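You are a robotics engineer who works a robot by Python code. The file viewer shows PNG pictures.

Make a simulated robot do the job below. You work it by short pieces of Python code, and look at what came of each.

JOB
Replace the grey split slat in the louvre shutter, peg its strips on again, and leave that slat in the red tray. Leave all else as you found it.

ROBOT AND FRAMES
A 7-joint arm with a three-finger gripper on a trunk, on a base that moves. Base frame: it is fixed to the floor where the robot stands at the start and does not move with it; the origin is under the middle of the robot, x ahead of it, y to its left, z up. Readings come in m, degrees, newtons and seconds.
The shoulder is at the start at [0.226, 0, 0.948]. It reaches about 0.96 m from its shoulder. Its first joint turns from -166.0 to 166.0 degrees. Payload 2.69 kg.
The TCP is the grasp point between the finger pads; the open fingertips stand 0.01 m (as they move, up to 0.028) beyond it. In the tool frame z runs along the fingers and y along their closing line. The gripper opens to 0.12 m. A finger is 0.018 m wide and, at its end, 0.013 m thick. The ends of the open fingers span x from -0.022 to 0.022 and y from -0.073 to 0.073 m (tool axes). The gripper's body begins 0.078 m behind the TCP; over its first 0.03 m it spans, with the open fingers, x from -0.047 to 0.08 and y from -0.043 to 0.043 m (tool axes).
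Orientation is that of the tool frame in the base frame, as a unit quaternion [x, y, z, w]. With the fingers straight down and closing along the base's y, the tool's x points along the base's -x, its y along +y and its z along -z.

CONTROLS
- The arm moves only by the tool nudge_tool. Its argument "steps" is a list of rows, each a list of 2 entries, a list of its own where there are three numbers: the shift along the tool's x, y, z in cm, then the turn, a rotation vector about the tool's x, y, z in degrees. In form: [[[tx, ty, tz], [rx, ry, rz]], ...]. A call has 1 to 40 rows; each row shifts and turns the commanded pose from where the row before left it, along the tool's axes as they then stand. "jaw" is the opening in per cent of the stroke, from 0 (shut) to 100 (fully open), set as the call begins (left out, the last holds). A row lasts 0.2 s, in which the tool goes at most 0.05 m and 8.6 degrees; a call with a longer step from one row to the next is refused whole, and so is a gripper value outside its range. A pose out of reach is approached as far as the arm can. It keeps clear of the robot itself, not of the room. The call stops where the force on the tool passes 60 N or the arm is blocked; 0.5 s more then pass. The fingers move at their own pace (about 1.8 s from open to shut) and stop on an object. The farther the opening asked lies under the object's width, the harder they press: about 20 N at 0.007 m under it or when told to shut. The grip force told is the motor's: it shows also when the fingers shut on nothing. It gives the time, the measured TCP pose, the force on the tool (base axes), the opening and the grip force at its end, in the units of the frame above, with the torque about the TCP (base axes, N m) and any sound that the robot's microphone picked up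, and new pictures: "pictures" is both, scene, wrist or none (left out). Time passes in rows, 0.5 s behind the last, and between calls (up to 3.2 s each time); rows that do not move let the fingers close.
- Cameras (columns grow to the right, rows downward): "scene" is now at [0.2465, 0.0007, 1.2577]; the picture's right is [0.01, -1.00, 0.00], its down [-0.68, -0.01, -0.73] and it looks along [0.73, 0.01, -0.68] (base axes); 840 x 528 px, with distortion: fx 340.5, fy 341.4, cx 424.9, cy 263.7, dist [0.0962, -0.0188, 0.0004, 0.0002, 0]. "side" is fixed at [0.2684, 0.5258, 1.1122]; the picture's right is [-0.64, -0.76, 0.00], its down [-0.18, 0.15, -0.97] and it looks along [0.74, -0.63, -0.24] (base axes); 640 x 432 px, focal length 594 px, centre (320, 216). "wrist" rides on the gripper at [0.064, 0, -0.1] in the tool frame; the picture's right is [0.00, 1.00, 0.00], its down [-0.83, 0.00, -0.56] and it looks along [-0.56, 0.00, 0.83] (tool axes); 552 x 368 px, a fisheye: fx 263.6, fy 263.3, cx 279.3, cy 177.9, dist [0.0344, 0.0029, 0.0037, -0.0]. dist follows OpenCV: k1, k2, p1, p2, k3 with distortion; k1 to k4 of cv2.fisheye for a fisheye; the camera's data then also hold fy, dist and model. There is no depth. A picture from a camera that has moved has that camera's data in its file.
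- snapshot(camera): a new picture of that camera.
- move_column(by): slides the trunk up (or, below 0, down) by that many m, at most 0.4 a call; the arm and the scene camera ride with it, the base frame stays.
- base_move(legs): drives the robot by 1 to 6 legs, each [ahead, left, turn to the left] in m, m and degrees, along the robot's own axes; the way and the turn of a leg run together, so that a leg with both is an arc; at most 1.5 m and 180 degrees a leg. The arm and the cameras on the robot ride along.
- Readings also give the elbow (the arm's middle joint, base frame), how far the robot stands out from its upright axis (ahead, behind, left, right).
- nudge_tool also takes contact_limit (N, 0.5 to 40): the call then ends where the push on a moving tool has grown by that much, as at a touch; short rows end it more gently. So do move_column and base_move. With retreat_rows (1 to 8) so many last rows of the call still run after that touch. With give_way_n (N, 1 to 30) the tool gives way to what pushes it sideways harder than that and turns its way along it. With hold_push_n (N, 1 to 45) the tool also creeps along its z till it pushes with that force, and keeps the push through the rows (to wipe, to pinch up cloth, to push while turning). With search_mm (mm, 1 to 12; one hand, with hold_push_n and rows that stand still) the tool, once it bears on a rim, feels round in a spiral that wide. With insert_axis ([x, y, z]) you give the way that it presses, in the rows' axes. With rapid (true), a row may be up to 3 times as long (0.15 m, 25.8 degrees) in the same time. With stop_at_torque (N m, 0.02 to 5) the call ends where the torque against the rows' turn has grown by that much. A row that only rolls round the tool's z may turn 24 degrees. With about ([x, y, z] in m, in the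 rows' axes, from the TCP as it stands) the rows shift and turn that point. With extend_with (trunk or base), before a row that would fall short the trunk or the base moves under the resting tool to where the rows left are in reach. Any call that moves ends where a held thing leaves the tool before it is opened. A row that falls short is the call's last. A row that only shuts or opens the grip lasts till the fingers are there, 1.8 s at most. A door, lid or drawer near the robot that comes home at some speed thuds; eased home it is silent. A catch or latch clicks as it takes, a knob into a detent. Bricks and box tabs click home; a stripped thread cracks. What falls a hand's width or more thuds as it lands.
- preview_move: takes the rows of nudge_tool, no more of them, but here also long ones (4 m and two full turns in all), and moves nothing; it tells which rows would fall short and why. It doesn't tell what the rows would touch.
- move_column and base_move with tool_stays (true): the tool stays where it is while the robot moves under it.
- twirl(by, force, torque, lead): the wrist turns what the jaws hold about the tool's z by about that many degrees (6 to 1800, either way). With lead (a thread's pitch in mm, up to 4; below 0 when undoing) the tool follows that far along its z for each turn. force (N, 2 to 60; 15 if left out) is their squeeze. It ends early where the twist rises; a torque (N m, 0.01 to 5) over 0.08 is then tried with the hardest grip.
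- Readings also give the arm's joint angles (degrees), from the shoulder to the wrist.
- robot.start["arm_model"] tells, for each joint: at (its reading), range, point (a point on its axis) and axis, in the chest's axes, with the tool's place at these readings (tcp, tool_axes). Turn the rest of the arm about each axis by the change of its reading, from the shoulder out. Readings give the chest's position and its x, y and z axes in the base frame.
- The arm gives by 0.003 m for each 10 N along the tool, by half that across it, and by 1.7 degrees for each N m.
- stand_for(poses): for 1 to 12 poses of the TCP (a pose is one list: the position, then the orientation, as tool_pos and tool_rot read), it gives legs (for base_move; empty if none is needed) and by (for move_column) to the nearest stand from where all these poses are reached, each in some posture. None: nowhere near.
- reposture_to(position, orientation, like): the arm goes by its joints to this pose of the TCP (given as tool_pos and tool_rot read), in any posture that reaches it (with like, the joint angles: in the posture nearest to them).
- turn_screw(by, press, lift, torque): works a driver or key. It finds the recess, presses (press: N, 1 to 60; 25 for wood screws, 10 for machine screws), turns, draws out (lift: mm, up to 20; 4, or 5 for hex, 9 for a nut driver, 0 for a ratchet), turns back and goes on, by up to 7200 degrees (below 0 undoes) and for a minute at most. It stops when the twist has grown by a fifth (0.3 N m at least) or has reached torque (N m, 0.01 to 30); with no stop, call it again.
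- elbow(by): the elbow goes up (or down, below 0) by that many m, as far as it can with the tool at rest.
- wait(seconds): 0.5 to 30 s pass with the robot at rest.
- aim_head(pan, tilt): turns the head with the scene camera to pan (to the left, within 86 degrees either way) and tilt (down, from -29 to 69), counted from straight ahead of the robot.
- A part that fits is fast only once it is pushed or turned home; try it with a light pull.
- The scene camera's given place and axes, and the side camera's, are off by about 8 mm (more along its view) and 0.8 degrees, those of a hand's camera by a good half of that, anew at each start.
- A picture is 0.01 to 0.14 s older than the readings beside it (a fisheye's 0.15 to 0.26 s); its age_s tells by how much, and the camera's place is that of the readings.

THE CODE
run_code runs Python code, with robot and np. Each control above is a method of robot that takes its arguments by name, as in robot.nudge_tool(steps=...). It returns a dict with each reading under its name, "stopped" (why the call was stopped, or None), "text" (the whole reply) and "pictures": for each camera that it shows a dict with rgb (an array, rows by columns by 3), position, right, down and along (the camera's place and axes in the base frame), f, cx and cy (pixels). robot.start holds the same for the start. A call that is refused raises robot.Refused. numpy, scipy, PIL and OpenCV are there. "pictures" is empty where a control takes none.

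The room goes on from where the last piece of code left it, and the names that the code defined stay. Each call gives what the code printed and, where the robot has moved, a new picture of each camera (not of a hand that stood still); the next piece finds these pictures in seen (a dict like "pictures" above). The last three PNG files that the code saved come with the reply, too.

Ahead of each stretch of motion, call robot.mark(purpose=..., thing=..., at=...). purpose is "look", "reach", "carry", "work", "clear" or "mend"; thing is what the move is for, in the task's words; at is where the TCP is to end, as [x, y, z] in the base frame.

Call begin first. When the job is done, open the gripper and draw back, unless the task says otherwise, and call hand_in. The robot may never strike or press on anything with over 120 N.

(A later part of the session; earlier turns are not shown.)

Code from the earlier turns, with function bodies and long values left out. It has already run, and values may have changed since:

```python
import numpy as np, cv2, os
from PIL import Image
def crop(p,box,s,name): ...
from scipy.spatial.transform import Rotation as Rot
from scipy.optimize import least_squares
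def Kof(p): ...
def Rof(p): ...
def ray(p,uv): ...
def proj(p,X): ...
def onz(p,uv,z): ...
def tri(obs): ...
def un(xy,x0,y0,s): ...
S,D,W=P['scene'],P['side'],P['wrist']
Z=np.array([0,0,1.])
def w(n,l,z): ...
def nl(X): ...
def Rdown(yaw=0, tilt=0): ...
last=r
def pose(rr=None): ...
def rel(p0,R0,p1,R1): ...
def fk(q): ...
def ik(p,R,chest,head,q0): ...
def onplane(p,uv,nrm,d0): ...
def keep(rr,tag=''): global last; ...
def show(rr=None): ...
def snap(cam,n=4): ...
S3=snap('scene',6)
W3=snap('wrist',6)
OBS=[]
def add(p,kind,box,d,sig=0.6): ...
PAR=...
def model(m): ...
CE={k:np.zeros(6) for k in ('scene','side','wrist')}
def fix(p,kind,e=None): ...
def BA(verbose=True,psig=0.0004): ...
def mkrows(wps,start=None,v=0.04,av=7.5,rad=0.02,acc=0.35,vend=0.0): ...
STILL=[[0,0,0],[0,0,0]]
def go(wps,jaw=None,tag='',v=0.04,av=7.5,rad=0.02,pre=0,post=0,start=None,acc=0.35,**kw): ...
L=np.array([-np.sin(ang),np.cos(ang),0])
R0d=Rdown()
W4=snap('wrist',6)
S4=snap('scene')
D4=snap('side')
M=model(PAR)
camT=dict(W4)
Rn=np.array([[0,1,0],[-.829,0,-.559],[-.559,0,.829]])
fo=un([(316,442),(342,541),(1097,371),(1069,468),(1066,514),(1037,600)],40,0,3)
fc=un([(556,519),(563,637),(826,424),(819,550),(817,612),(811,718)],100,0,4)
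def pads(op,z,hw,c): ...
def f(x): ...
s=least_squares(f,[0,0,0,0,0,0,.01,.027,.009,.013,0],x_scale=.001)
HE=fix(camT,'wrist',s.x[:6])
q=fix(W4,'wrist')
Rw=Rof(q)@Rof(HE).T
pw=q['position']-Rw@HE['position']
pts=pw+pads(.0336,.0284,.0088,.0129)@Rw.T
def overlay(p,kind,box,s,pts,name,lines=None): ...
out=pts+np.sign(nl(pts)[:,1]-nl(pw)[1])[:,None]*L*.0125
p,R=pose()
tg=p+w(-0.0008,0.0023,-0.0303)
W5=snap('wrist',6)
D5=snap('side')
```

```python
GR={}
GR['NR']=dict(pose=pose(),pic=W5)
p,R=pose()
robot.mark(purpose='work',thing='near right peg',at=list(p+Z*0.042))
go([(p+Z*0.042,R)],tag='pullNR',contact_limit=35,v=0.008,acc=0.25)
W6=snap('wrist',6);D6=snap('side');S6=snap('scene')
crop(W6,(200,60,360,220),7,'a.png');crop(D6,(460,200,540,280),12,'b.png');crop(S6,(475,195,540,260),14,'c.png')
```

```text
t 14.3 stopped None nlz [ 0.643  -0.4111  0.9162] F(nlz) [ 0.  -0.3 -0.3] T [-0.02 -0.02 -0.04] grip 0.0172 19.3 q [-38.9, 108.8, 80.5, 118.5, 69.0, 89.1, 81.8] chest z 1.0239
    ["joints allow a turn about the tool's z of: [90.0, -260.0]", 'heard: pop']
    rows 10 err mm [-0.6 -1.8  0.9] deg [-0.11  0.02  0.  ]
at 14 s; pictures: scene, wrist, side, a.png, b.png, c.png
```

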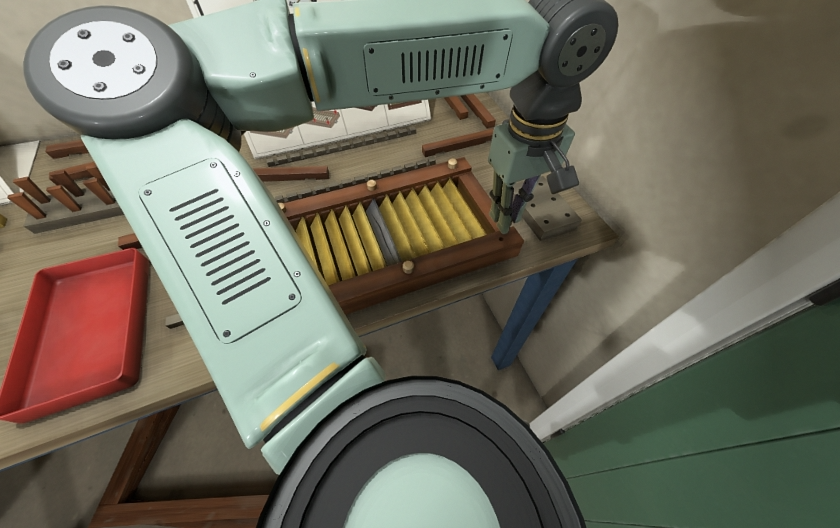

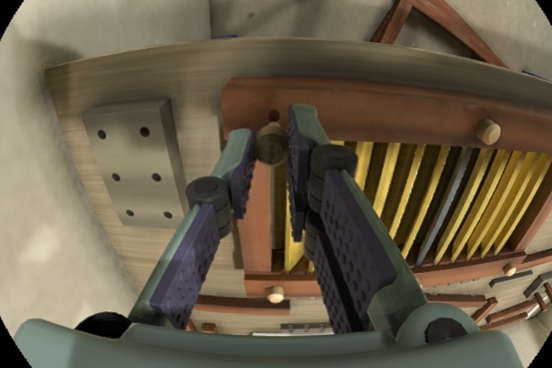

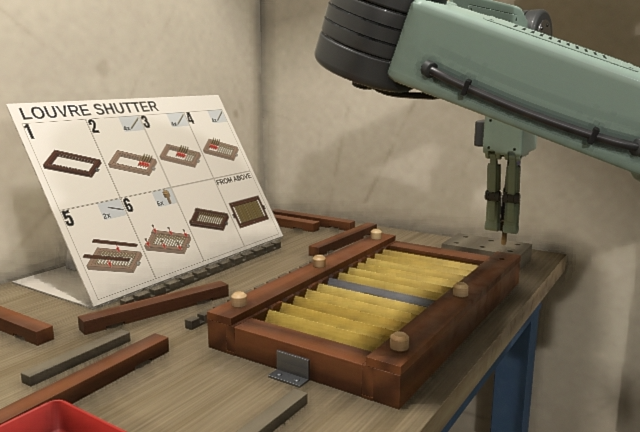

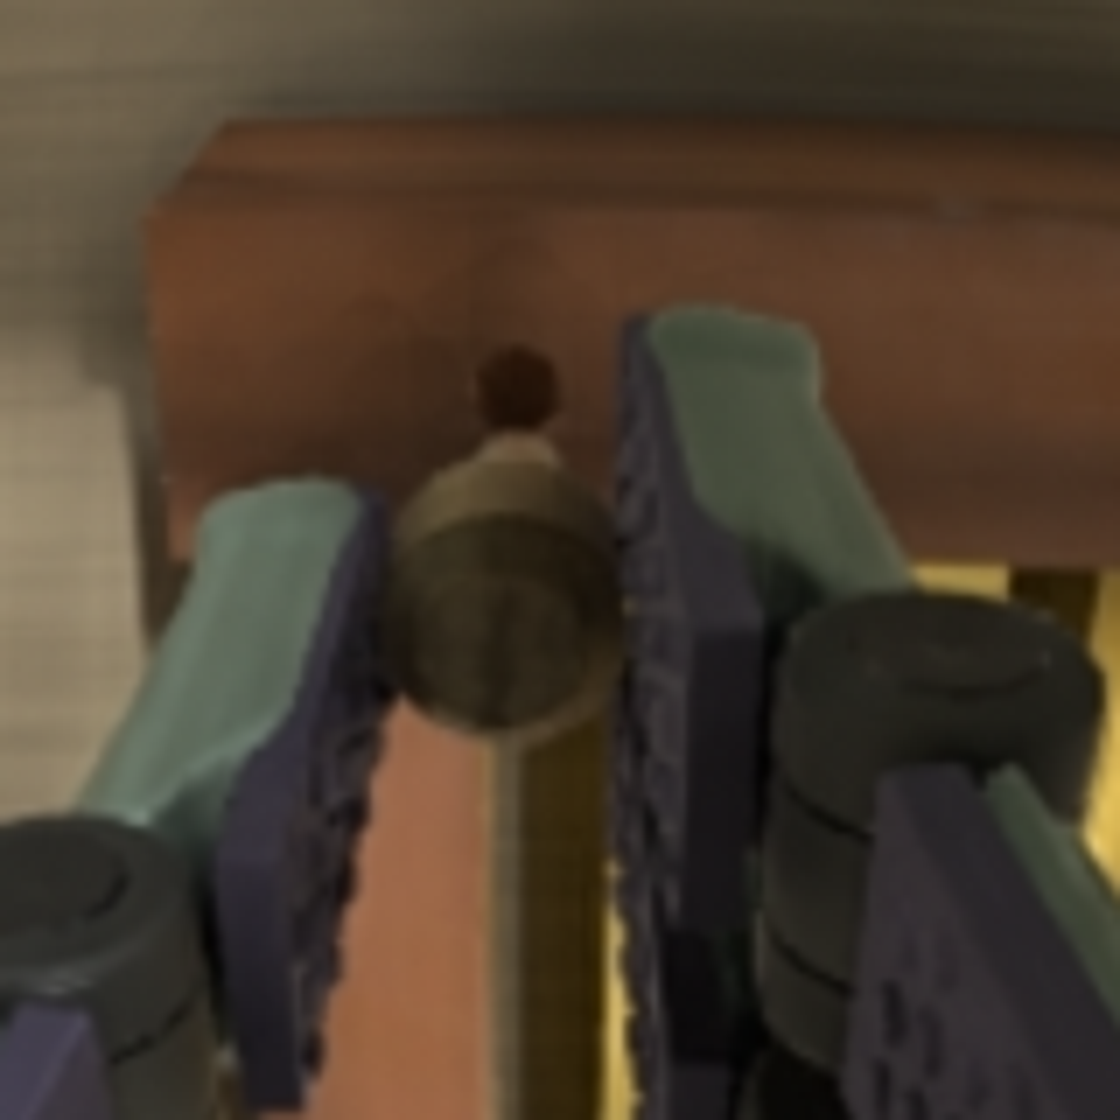

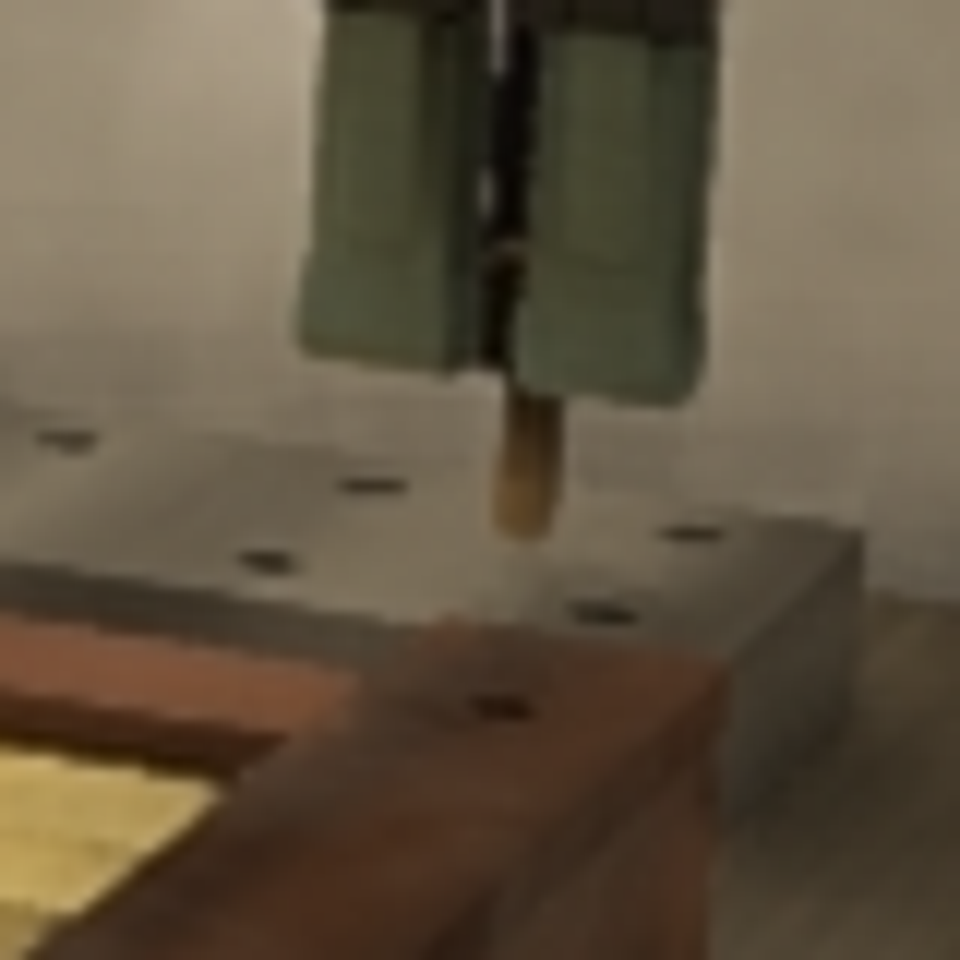

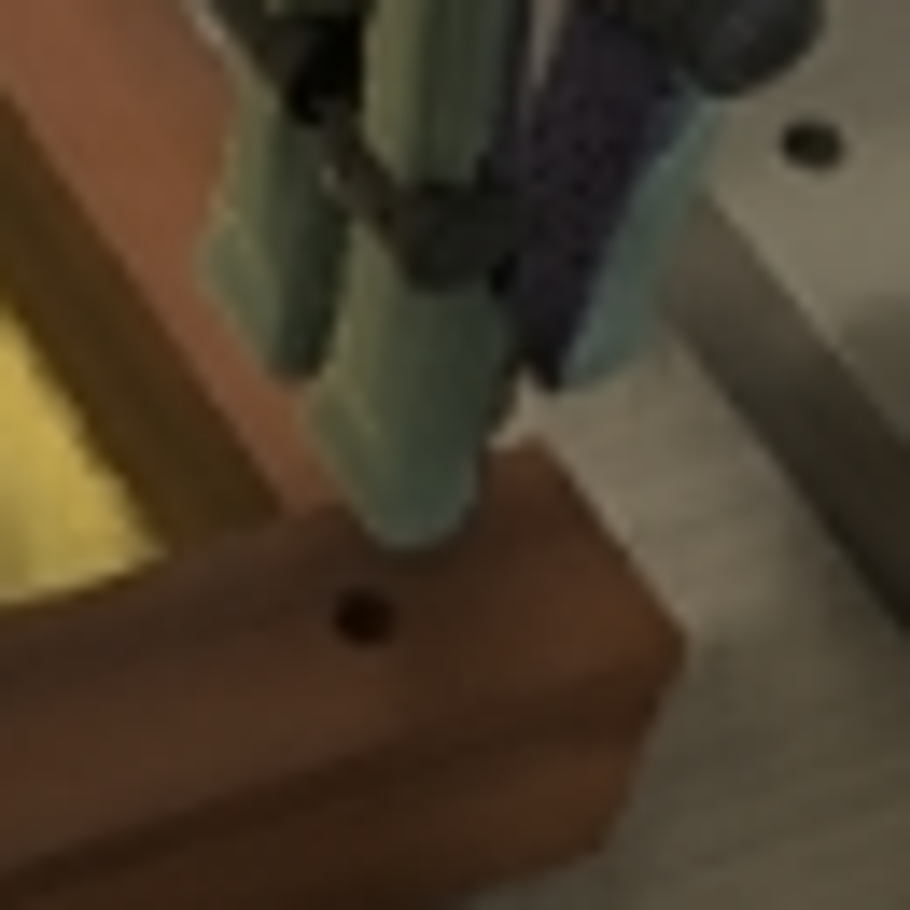

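```python
from scipy.ndimage import map_coordinates, gaussian_filter
def gray(p): return p.get('avg',p['rgb'].astype(np.float32)).mean(2)
def blob(p,uv,r):
    g=gray(p);uv=np.array(uv,float)
    for it in range(4):
        x0,y0=int(round(uv[0])),int(round(uv[1]));k=int(r*1.7)+2
        if x0-k<0 or y0-k<0 or x0+k>=g.shape[1] or y0+k>=g.shape[0]: return None,0
        ys,xs=np.mgrid[y0-k:y0+k+1,x0-k:x0+k+1];v=g[ys,xs];d=np.hypot(xs-uv[0],ys-uv[1])
        ring=(d>r*1.3)&(d<r*1.7+1);A=np.c_[np.ones(ring.sum()),xs[ring]-x0,ys[ring]-y0];c=np.linalg.lstsq(A,v[ring],rcond=None)[0];bg=c[0]+c[1]*(xs-x0)+c[2]*(ys-y0)
        dk=(1-v/np.maximum(bg,1));m=np.percentile(dk[d<r*1.2],92);wt=np.clip((dk/max(m,1e-3)-.25)/.4,0,1)*(d<r*1.45)
        if wt.sum()<1: return None,0
        uv=np.array([(wt*xs).sum(),(wt*ys).sum()])/wt.sum()
    q=m/(np.std(v[ring]-bg[ring])/c[0]+.01)
    return uv,q
def fmask(op):
    # image polygons covered by the gripper, for narrow openings
    m=np.zeros((368,552),np.uint8);d=int((op-.017)*1050)
    cv2.fillPoly(m,[np.array([(222-d,122),(262-d,122),(262-d,170),(250-d,222),(238-d,245),(192,335),(118,335),(178-d,205),(180-d,175),(208-d,168)]),np.array([(283+d,98),(322+d,98),(340+d,138),(364+d,150),(440+d,300),(490,320),(490,340),(325,340),(300+d,262),(283+d,235)]),np.array([(0,310),(130,305),(420,300),(552,310),(552,368),(0,368)])],1)
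    return m
def edgepts(p,q,segs,mask=None,rng=3.0,step=0.006,thr=2.0):
    img=p.get('avg',p['rgb'].astype(np.float32));out=[]
    ts=np.arange(-rng-1,rng+1.01,.25)
    for si,(a,b) in enumerate(segs):
        n=max(2,int(np.linalg.norm(b-a)/step));T=(b-a)/np.linalg.norm(b-a)
        for t in (np.arange(n)+.5)/n:
            X=a+(b-a)*t;u=proj(q,X);tv=proj(q,X+T*.001)-u;tv/=np.linalg.norm(tv);nv=np.array([-tv[1],tv[0]])
            if not(6<u[0]<img.shape[1]-7 and 6<u[1]<img.shape[0]-7): continue
            if p.get('model')=='fisheye' and np.hypot(u[0]-279,u[1]-178)>285: continue
            if mask is not None and mask[int(u[1]),int(u[0])]: continue
            pr=0
            for o in (-1,0,1):
                c=u+tv*o+ts[:,None]*nv;pr=pr+np.stack([map_coordinates(img[...,k],[c[:,1],c[:,0]],order=1) for k in range(3)],1)/3
            g=np.linalg.norm(pr[8:]-pr[:-8],axis=1)/2;tt=ts[4:-4];j=np.argmax(g)
            if g[j]<thr or j==0 or j==len(g)-1: continue
            wv=np.clip(g-g[j]*.6,0,None)*(np.abs(tt-tt[j])<1.3);off=(wv*tt).sum()/wv.sum()
            out.append((X,u+off*nv,nv,si,g[j]))
    return out
def segs_now(near=True,far=True,block=True):
    M=model(PAR);s=[]
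    if near: s+=[(M['sNLi'],M['sNRi']),(M['sNLo'],M['sNLi']),(M['sNRo'],M['sNRi'])]
    if far: s+=[(M['sFLo'],M['sFRo']),(M['sFLo'],M['sFLi']),(M['sFRo'],M['sFRi'])]
    if block: s+=[(M['bNL'],M['bNR']),(M['bNR'],M['bFR']),(M['bFR'],M['bFL']),(M['bFL'],M['bNL'])]
    return s
def moved(q,x):
    q=dict(q);R=Rot.from_rotvec(x[3:6]).as_matrix()@Rof(q);q['position']=np.array(q['position'])+x[:3];q['right'],q['down'],q['along']=R.T;return q
def handof(q):
    Rw=Rof(q)@Rof(HE).T;return np.array(q['position'])-Rw@HE['position'],Rw
def locate(p,holes,segs,op=.017,held=False,draw=None,rs=.0012,mask=None):
    q0=fix(p,'wrist');x=np.zeros(6);mask=fmask(op) if mask is None else mask
    if held: mask=mask.copy();cv2.circle(mask,(272,143),26,1,-1)
    for it in range(2):
        q=moved(q0,x);H=[]
        for X in holes:
            u=proj(q,X);r=.0045/np.linalg.norm(X-q['position'])*264
            if not(8<u[0]<544 and 8<u[1]<360) or mask[int(u[1]),int(u[0])]: continue
            v,ql=blob(p,u,r)
            if v is not None and ql>4 and np.linalg.norm(v-u)<5: H.append((X,v))
        E=edgepts(p,q,segs,mask,rng=3 if it==0 else 2)
        def f(x):
            q=moved(q0,x);r=[x[:3]/.002,x[3:]/rs]
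            if H: r.append((proj(q,[h[0] for h in H]).reshape(-1,2)-[h[1] for h in H]).ravel()/.25)
            if E: r.append(((proj(q,[e[0] for e in E]).reshape(-1,2)-[e[1] for e in E])*[e[2] for e in E]).sum(1)/1.2)
            return np.concatenate(r)
        s=least_squares(f,x,x_scale=.001,loss='soft_l1');x=s.x
    q=moved(q0,x);p['q']=q;p['H']=H;p['E']=E;pw,Rw=handof(q);p['hand']=(pw,Rw)
    print('  hand',nl(pw),'rot',nl(np.degrees(Rot.from_matrix(Rw@R0d.T).as_rotvec())).round(2),'| vs cam data',(nl(x[:3])*1000).round(1),'vs reading',(nl(pw-p['tool'][0])*1000).round(1),'holes',len(H),(s.fun[6:6+2*len(H)]*.25).round(1),'edges',len(E),np.round(np.median(np.abs(s.fun[6+2*len(H):]))*1.2,2) if E else '')
    if draw:
        im=cv2.resize(p['rgb'],None,fx=3,fy=3,interpolation=cv2.INTER_CUBIC)
        for X,v,*_ in H+E:
            cv2.circle(im,tuple(np.round((v+.5)*3-.5).astype(int).tolist()),2,(0,255,0),-1);cv2.circle(im,tuple(np.round((proj(q,X)+.5)*3-.5).astype(int).tolist()),1,(255,0,0),-1)
        Image.fromarray(im).save(draw)
    return pw,Rw
BH=['hNL','hNR','hML','hMR','hFL','hFR']
locate(W4,[M[k] for k in BH],segs_now(),op=.033)
locate(W5,[M[k] for k in BH],segs_now(),held=True,draw='a.png')
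locate(W6,[M[k] for k in BH],segs_now(),held=True,draw='b.png')
print(nl(onz(W6['q'],un((516,387),200,60,7),M['kNR'][2])),nl(M['kNR']))
for q in (W4,W5,W6): print(nl(q['position']),nl(q['tool'][0]))
```

```text
hand [ 0.6444 -0.4141  0.9069] rot [-0.2  -0.14  0.41] | vs cam data [-0.2  0.3 -1.7] vs reading [ 0.9 -1.6  3.9] holes 5 [ 0.1  0.3 -0.1 -0.  -0.1  0.3 -0.1 -0.1 -0.1  0. ] edges 121 0.24
  hand [ 0.6446 -0.4123  0.8776] rot [-0.16 -0.09  0.42] | vs cam data [ 0.4  1.2 -0.8] vs reading [ 1.1 -3.1  4.3] holes 6 [ 0.1  0.3  0.  -0.  -0.   0.3 -0.  -0.  -0.1  0.1 -0.1 -0.1] edges 112 0.22
  hand [ 0.6426 -0.4122  0.9201] rot [-0.23  0.02  0.42] | vs cam data [-0.9  1.3 -0.2] vs reading [-0.4 -1.1  3.9] holes 6 [ 0.1  0.2  0.  -0.1  0.   0.4 -0.   0.  -0.2  0.1 -0.1  0. ] edges 128 0.24
[ 0.6426 -0.4125  0.8471] [ 0.6433 -0.4116  0.8471]
[ 0.5813 -0.4121  1.0028] [ 0.6435 -0.4126  0.903 ]
[ 0.5811 -0.4112  0.9727] [ 0.6436 -0.4092  0.8733]
[ 0.5805 -0.4111  1.0147] [ 0.643  -0.4111  0.9162]
at 14 s; pictures: a.png, b.png
```

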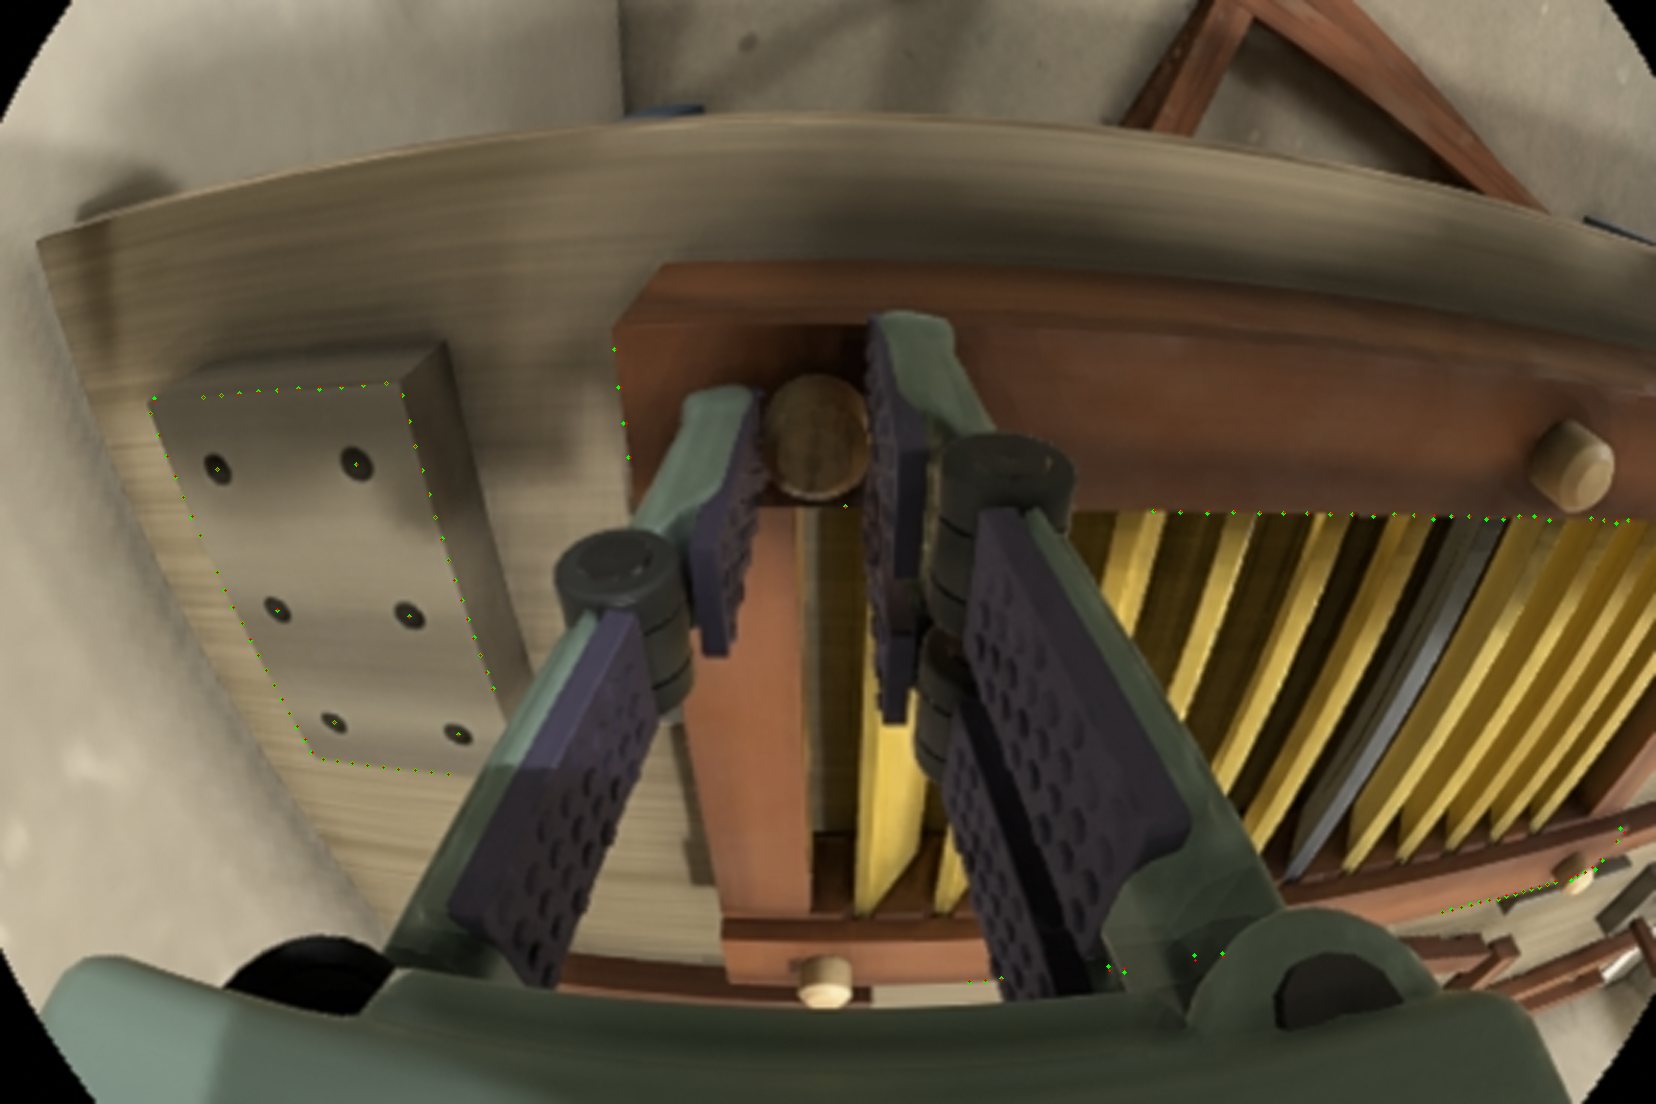

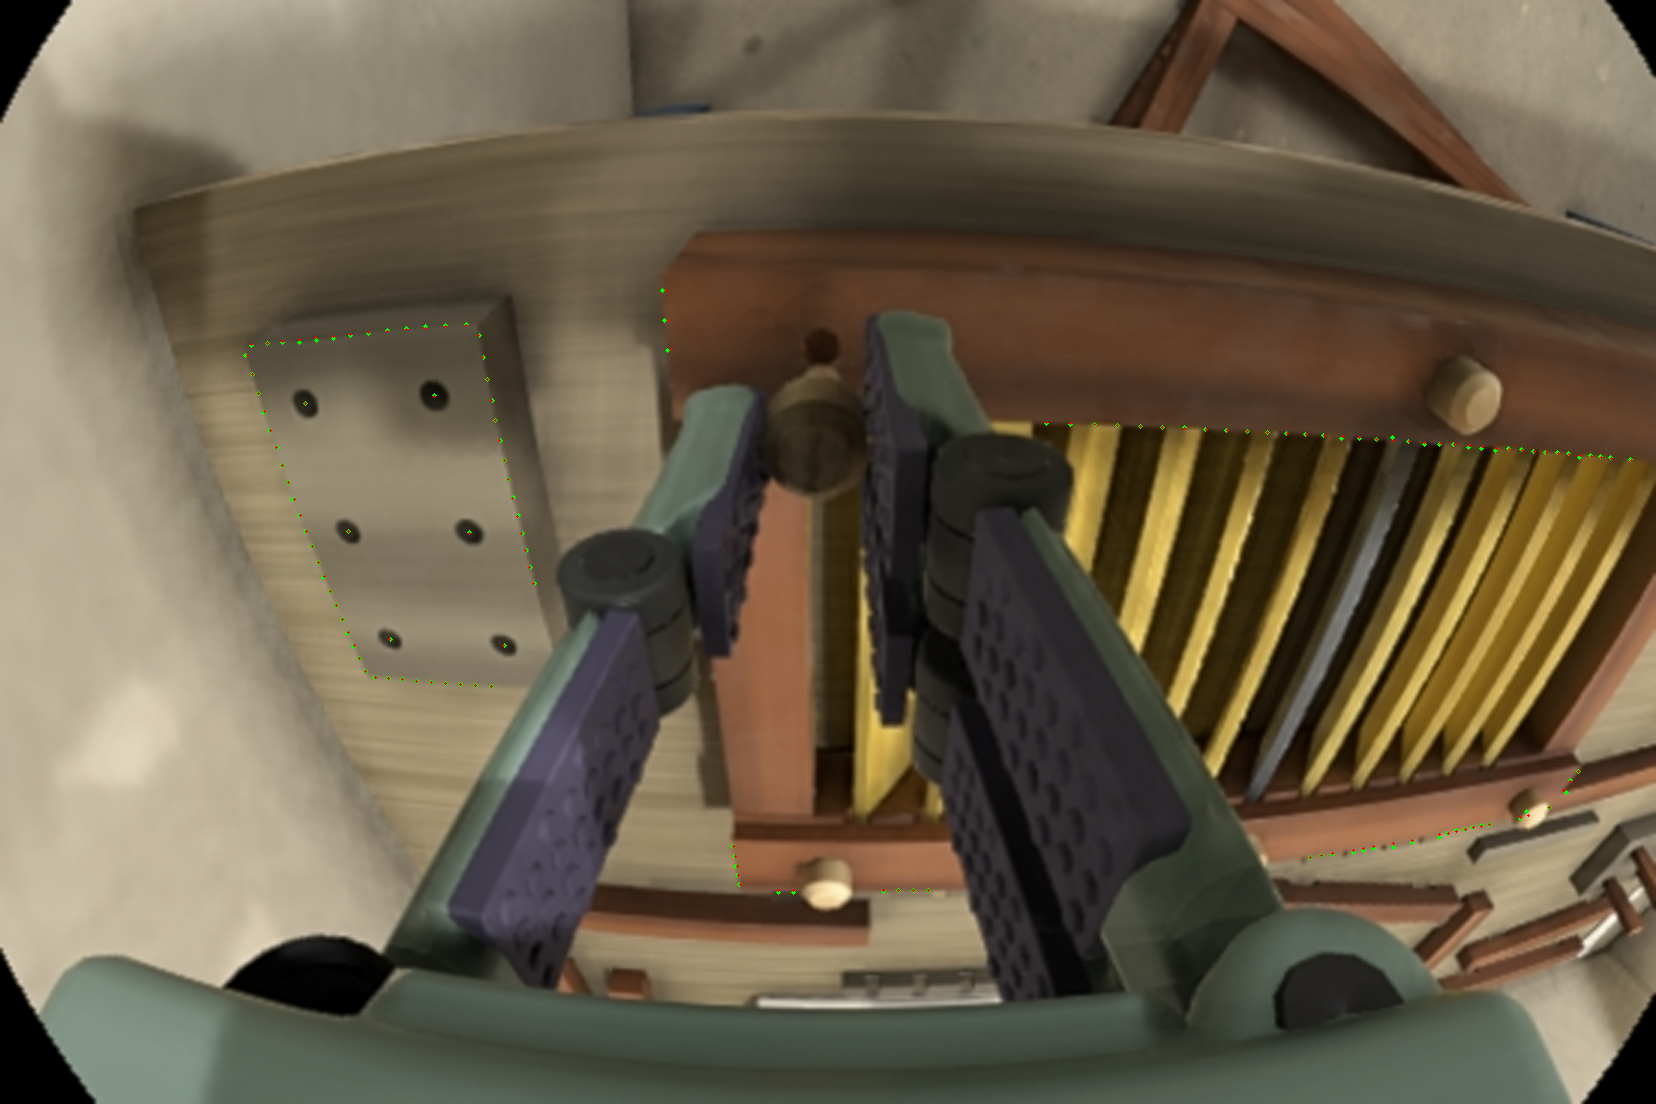

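```python
SEGN=[('sNLi','sNRi'),('sNLo','sNLi'),('sNRo','sNRi')];SEGF=[('sFLo','sFRo'),('sFLo','sFLi'),('sFRo','sFRi')];SEGB=[('bNL','bNR'),('bNR','bFR'),('bFR','bFL'),('bFL','bNL')]
AUTO=[]
def register(p,holes,segn,op=.017,held=False,draw=None,mask=None,store=True):
    M=model(PAR);out=locate(p,[M[k] for k in holes],[(M[a],M[b]) for a,b in segn],op,held,draw,mask=mask)
    H=[(min(holes,key=lambda k:np.linalg.norm(M[k]-X)),v) for X,v in p['H']]
    E=[(segn[si],np.linalg.norm(X-M[segn[si][0]])/np.linalg.norm(M[segn[si][1]]-M[segn[si][0]]),v,nv) for X,v,nv,si,g in p['E']]
    if store:
        AUTO[:]=[a for a in AUTO if a[0] is not p];AUTO.append((p,H,E))
    return out
def BA2(psig=0.0005,rsig=.0008,verbose=True):
    ks=list(PAR);pics=[]
    for p,kind in [(o[0],o[1]) for o in OBS]+[(a[0],'wrist') for a in AUTO]:
        if not any(p is q for q,_ in pics): pics.append((p,kind))
    grp=[[o for o in OBS if o[0] is q] for q,_ in pics];au=[next((a for a in AUTO if a[0] is q),None) for q,_ in pics]
    x0=np.r_[[PAR[k] for k in ks],CE['scene'],CE['side'],CE['wrist'],np.concatenate([p.get('pe',np.zeros(6)) for p,_ in pics])];nk=len(ks)
    pre=[None if a is None or not a[2] else (np.array([e[1] for e in a[2]])[:,None],np.array([e[2] for e in a[2]]),np.array([e[3] for e in a[2]])) for a in au]
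    def one(i,M,e):
        p,kind=pics[i];g=grp[i];a=au[i];q=fix(p,kind,e);res=[]
        if g: res.append(((proj(q,[M[o[2]] for o in g]).reshape(-1,2)-[o[3] for o in g])/np.array([o[4] for o in g])[:,None]).ravel())
        if a and a[1]: res.append((proj(q,[M[k] for k,_ in a[1]]).reshape(-1,2)-[v for _,v in a[1]]).ravel()/.2)
        if a and a[2]:
            t,v,nv=pre[i];X=np.array([M[e_[0][0]] for e_ in a[2]])*(1-t)+np.array([M[e_[0][1]] for e_ in a[2]])*t
            res.append(((proj(q,X).reshape(-1,2)-v)*nv).sum(1)/.8)
        return np.concatenate(res)
    def f(x,det=False):
        m=dict(zip(ks,x));M=model(m);ce=dict(scene=x[nk:nk+6],side=x[nk+6:nk+12],wrist=x[nk+12:nk+18]);res=[]
        for i,(p,kind) in enumerate(pics):
            pe=x[nk+18+6*i:nk+24+6*i];res.append(np.r_[one(i,M,ce[kind]+pe),pe/([psig]*3+[rsig]*3)])
        if det: return res
        for k,s in (('scene',1),('side',1),('wrist',.55)): res.append(ce[k]/(np.array([.004,.004,.007,.008,.008,.008])*s))
        return np.concatenate(res)
    rs=f(x0,True);n=len(f(x0));sp=np.zeros((n,len(x0)),bool);sp[:,:nk+18]=True;o=0
    for i,r_ in enumerate(rs): sp[o:o+len(r_),nk+18+6*i:nk+24+6*i]=True;o+=len(r_)
    def jac(x):
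        f0=f(x);J=np.zeros((n,len(x)))
        for j in range(nk+18):
            y=x.copy();y[j]+=1e-6;J[:,j]=(f(y)-f0)/1e-6
        for k in range(6):
            y=x.copy();y[nk+18+k::6]+=1e-6;d=(f(y)-f0)/1e-6
            for j in range(nk+18+k,len(x),6): J[sp[:,j],j]=d[sp[:,j]]
        return J
    s=least_squares(f,x0,jac=jac,x_scale=0.001,loss='cauchy',f_scale=1.5,max_nfev=25)
    PAR.update(dict(zip(ks,s.x)));CE.update(scene=s.x[nk:nk+6],side=s.x[nk+6:nk+12],wrist=s.x[nk+12:nk+18])
    print({k:round(float(v),4) for k,v in zip(ks,s.x)},np.degrees([PAR['yaw'],PAR['byaw']]));print(CE)
    for i,(p,kind) in enumerate(pics):
        p['pe']=s.x[nk+18+6*i:nk+24+6*i];p['q']=fix(p,kind,CE[kind]+p['pe'])
        if kind=='wrist':
            p['hand']=handof(p['q'])
            if verbose: print(nl(p['hand'][0]),nl(np.degrees(Rot.from_matrix(p['hand'][1]@R0d.T).as_rotvec())).round(2),'vs reading',(nl(p['hand'][0]-p['tool'][0])*1000).round(1),'pe',(p['pe']*1000).round(1))
register(W4,BH,SEGN+SEGF+SEGB,op=.033);register(W5,BH,SEGN+SEGF+SEGB,held=True);register(W6,BH+['kNR'],SEGN+SEGF+SEGB,held=True)
OBS.append((W6,'wrist','kNR',un((516,387),200,60,7),.3));OBS.append((S6,'scene','kNR',un((365,618),475,195,14),.3));OBS.append((D6,'side','kNR',un((504,708),460,200,12),.3))
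for k in BH:
    v,ql=blob(S3,proj(fix(S3,'scene'),M[k]),2.3);OBS.append((S3,'scene',k,v,.2))
BA2();M=model(PAR)
for k in M:
    if k[0] in 'kh': print(k,nl(M[k]))
```

```text
hand [ 0.6444 -0.4141  0.9069] rot [-0.2  -0.14  0.41] | vs cam data [-0.2  0.3 -1.7] vs reading [ 0.9 -1.6  3.9] holes 5 [ 0.1  0.3 -0.1 -0.  -0.1  0.3 -0.1 -0.1 -0.1  0. ] edges 121 0.24
  hand [ 0.6446 -0.4123  0.8776] rot [-0.16 -0.09  0.42] | vs cam data [ 0.4  1.2 -0.8] vs reading [ 1.1 -3.1  4.3] holes 6 [ 0.1  0.3  0.  -0.  -0.   0.3 -0.  -0.  -0.1  0.1 -0.1 -0.1] edges 112 0.22
  hand [ 0.6426 -0.4122  0.9201] rot [-0.23  0.02  0.42] | vs cam data [-0.9  1.3 -0.2] vs reading [-0.4 -1.1  3.9] holes 6 [ 0.1  0.2  0.  -0.1  0.   0.4 -0.   0.  -0.2  0.1 -0.1  0. ] edges 128 0.24
{'cx': 0.7826, 'cy': -0.0123, 'yaw': 0.3002, 'zt': 0.8048, 'a': 0.17, 'b': 0.1019, 'hp': 0.0543, 'hs': 0.0425, 'sl': 0.2047, 'so': 0.1196, 'si': 0.0839, 'bx': 0.8333, 'by': -0.3105, 'byaw': 0.3002, 'hb': 0.0244, 'ha': 0.0451, 'hl': 0.0225, 'ba': 0.0648, 'bl': 0.04} [17.1996 17.1973]
{'scene': array([-0.0025, -0.    ,  0.0078, -0.0016, -0.0046, -0.0084]), 'side': array([-0.0011,  0.0024,  0.0094,  0.0052, -0.0033, -0.0004]), 'wrist': array([ 0.0032,  0.0021,  0.0015,  0.0019, -0.0007, -0.0038])}
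[ 0.5454 -0.1853  1.031 ] [ -0.21   0.2  -16.78] vs reading [2.7 0.5 5. ] pe [-0.1  0.6 -0.3 -0.7  0.1 -0.1]
[ 0.6616 -0.2628  1.0301] [ -0.18   0.17 -16.75] vs reading [ 1.9 -1.   4.3] pe [-0.2  0.4  0.  -0.3 -0.2  0.3]
[ 0.6451 -0.4128  0.9075] [-0.2   0.09  0.38] vs reading [ 1.6 -0.3  4.5] pe [-0.4 -0.6  0.9  0.8  0.2 -0. ]
[ 0.6433 -0.4107  0.9207] [-0.24  0.24  0.37] vs reading [0.3 0.3 4.5] pe [ 0.7 -0.4 -0.7  0.2 -0.1  0.3]
[ 0.6451 -0.411   0.8782] [-0.13  0.11  0.4 ] vs reading [ 1.5 -1.8  4.9] pe [ 0.3  0.1  0.3  0.1  0.  -2.2]
kNL [ 0.6423 -0.071   0.8473]
kNM [ 0.6428 -0.241   0.8473]
kNR [ 0.6434 -0.4109  0.8473]
kFL [ 0.8461 -0.0703  0.8473]
kFM [ 0.8467 -0.2403  0.8473]
kFR [ 0.8473 -0.4102  0.8473]
hNL [ 0.6609 -0.5182  0.8292]
hNR [ 0.6611 -0.5633  0.8292]
hML [ 0.706  -0.518   0.8292]
hMR [ 0.7062 -0.5631  0.8292]
hFL [ 0.7511 -0.5179  0.8292]
hFR [ 0.7513 -0.563   0.8292]
at 14 s; pictures: none, as the robot has not moved
```

```python
ang=PAR['yaw']; N=np.array([np.cos(ang),np.sin(ang),0]); L=np.array([-np.sin(ang),np.cos(ang),0]);R0d=Rdown()
def here(holes,segn,op=.017,held=False,draw=None,n=5,mask=None):
    p=snap('wrist',n);register(p,holes,segn,op,held,draw,mask=mask);return p
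def best(p):
    # hand position from the picture, orientation from the camera's data
    return p['hand'][0], Rof(p)@RCT.T
RCT=np.mean([q['tool'][1].T@Rof(q) for q in (W,W3,W4,W5,W6)],0);U_,_,V_=np.linalg.svd(RCT);RCT=U_@V_
off=W5['hand'][0]-M['kNR'];print('hand minus peg seat',nl(off))
off=w(0.0012,0,nl(off)[2])
tg=M['hNR']+off
robot.mark(purpose='carry',thing='near right peg',at=list(tg-Z*.0045))
st=best(W6)
go([(np.r_[tg[:2],st[0][2]],R0d),(tg+Z*0.026,R0d)],start=st,rad=0.022,tag='hoverhNR',post=1)
W7=here(BH,SEGN+SEGF+SEGB,held=True,draw='a.png');D7=snap('side')
print('hand-target',nl(W7['hand'][0]-tg)*1000)
crop(W7,(200,60,360,220),7,'b.png');crop(D7,(480,200,560,280),12,'c.png')
```

```text
hand minus peg seat [ 0.0016 -0.0001  0.0309]
t 16.3 stopped None nlz [ 0.6596 -0.5675  0.8811] F(nlz) [-0.8  0.2 -0.5] T [-0.03  0.01  0.  ] grip 0.0172 19.7 q [-13.0, 105.8, 91.0, 94.2, 74.3, 87.9, 82.1] chest z 1.0239
    ["joints allow a turn about the tool's z of: [90.0, -260.0]"]
    rows 9 err mm [-0.7 -1.9 -5. ] deg [ 0.02  0.11 -0.06]
  hand [ 0.6615 -0.5674  0.8875] rot [-0.27  0.23  0.25] | vs cam data [ 1.6 -0.2  0.2] vs reading [2.  0.1 6.4] holes 3 [-0.1  0.3  0.  -0.1 -0.  -0.1] edges 91 0.27
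hand-target [ 1.2133 -1.8259 27.3297]
at 16 s; pictures: scene, wrist, side, a.png, b.png, c.png
```

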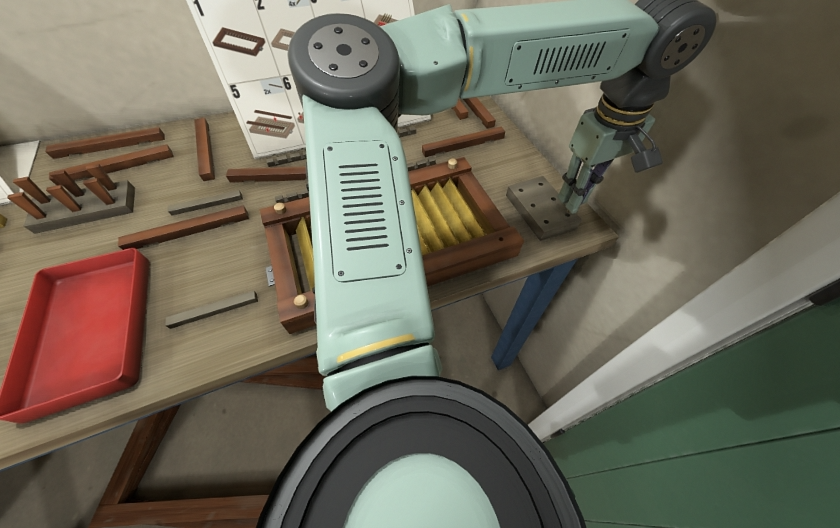

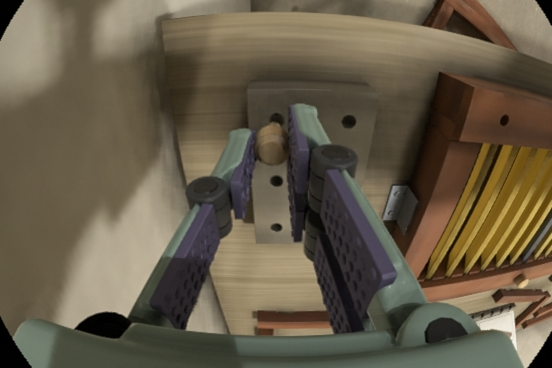

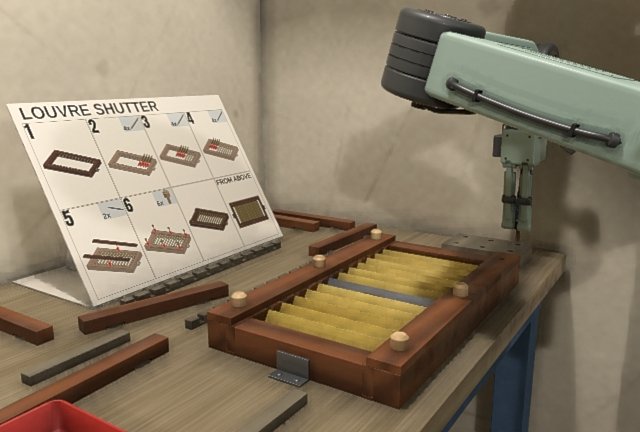

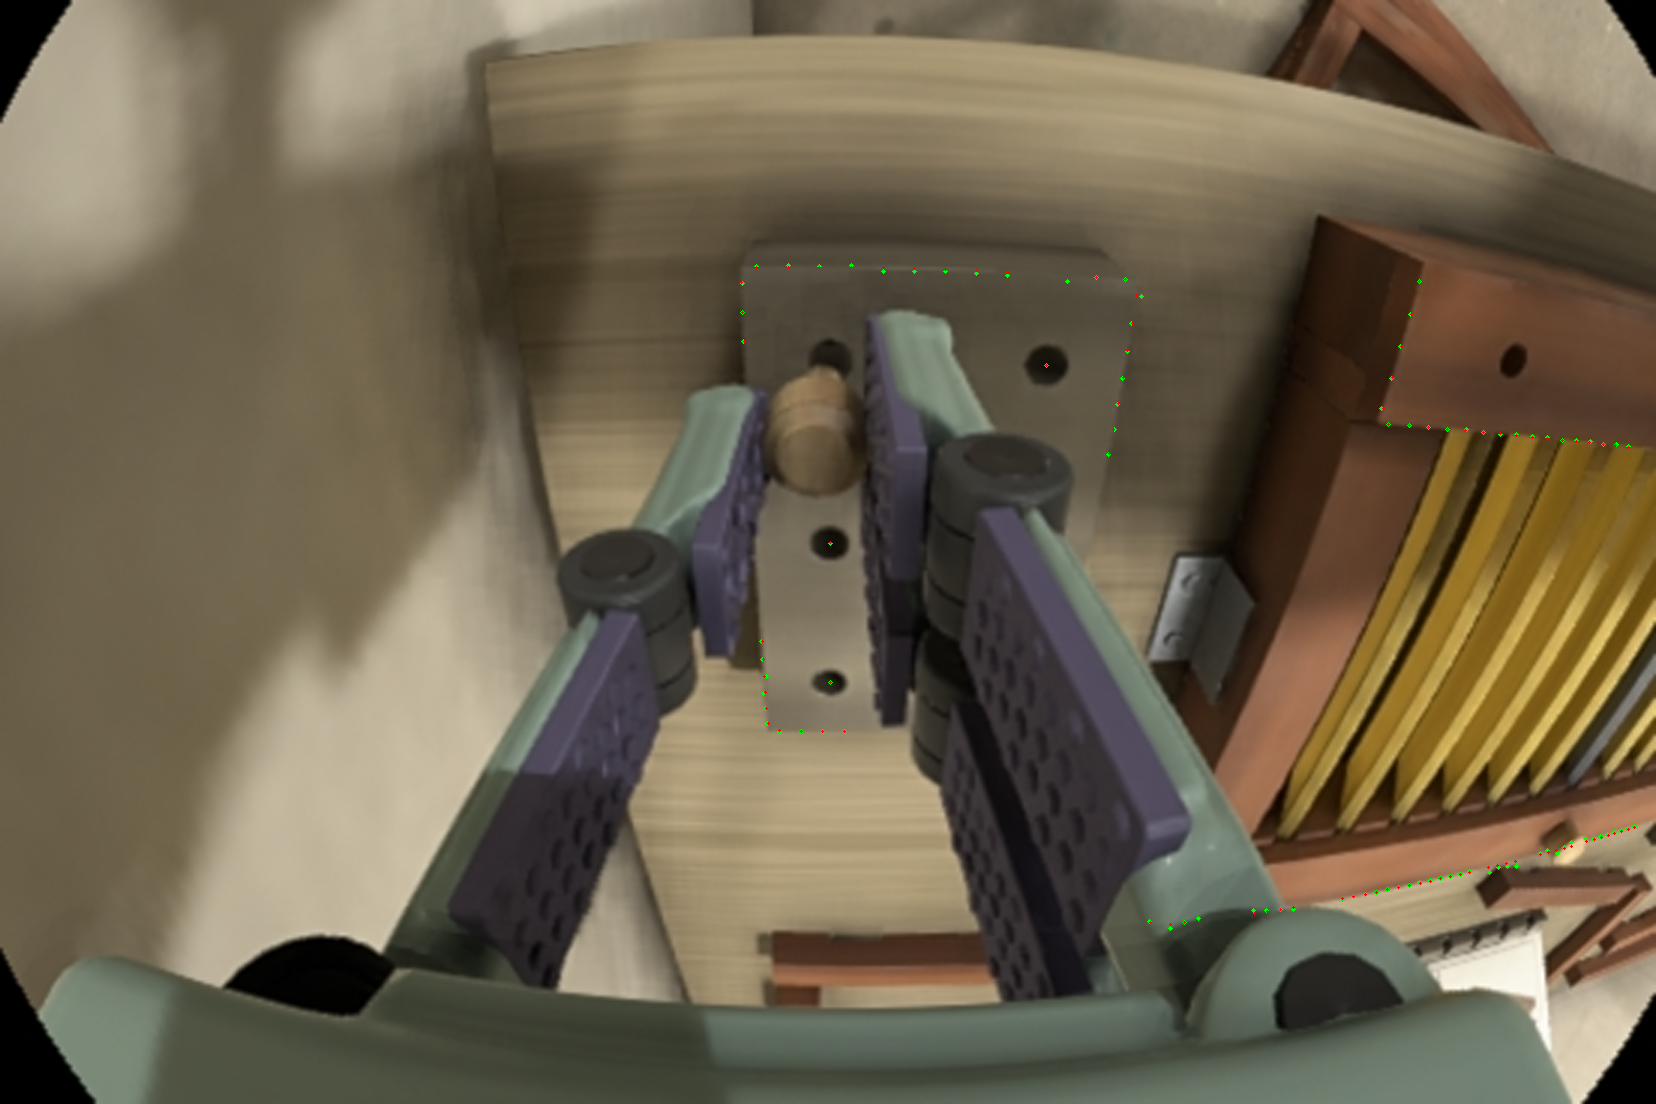

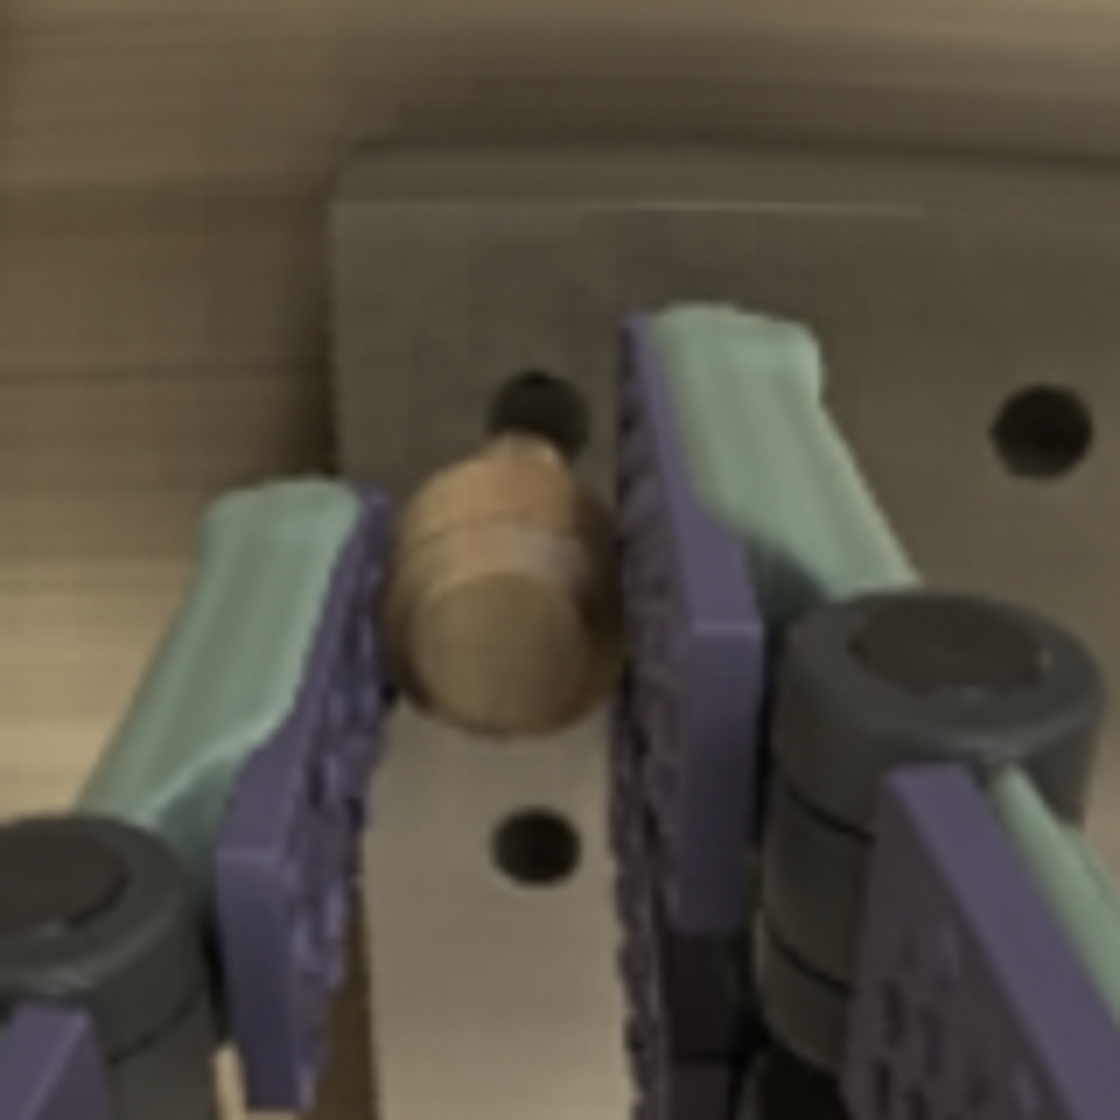

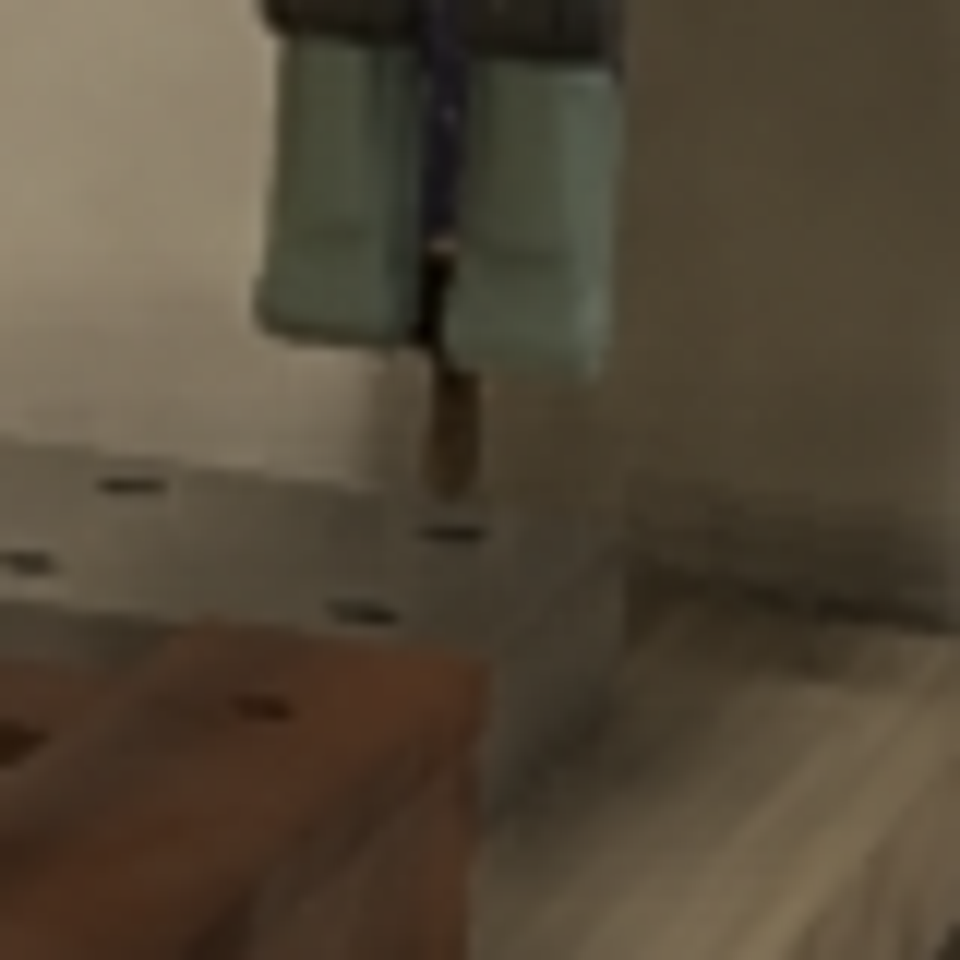

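```python
st=best(W7)
go([(tg+Z*0.0245,R0d),(tg+Z*0.0008,R0d)],start=st,rad=0.001,v=0.005,tag='inhNR',contact_limit=4)
W8=here(BH,SEGN+SEGF+SEGB,held=True);D8=snap('side')
print('hand-target',nl(W8['hand'][0]-tg)*1000)
crop(W8,(200,60,360,220),7,'b.png');crop(D8,(480,200,560,280),12,'c.png')
```

```text
t 18.3 stopped None nlz [ 0.6569 -0.5657  0.8556] F(nlz) [-0.8 -0.2  1.8] T [-0.02 -0.03 -0.01] grip 0.0172 20.1 q [-13.4, 104.2, 93.0, 96.3, 76.7, 85.5, 80.8] chest z 1.0239
    ["joints allow a turn about the tool's z of: [90.0, -260.0]"]
    rows 9 err mm [-3.4 -0.1 -5.3] deg [-0.31 -0.53 -0.18]
  hand [ 0.6594 -0.5651  0.8609] rot [-0.39 -0.34  0.13] | vs cam data [1.5 0.6 0.2] vs reading [2.5 0.6 5.3] holes 3 [-0.3  0.4 -0.1 -0.   0.1  0. ] edges 68 0.27
hand-target [-0.9535  0.4713  0.7801]
at 18 s; pictures: scene, wrist, side, b.png, c.png
```

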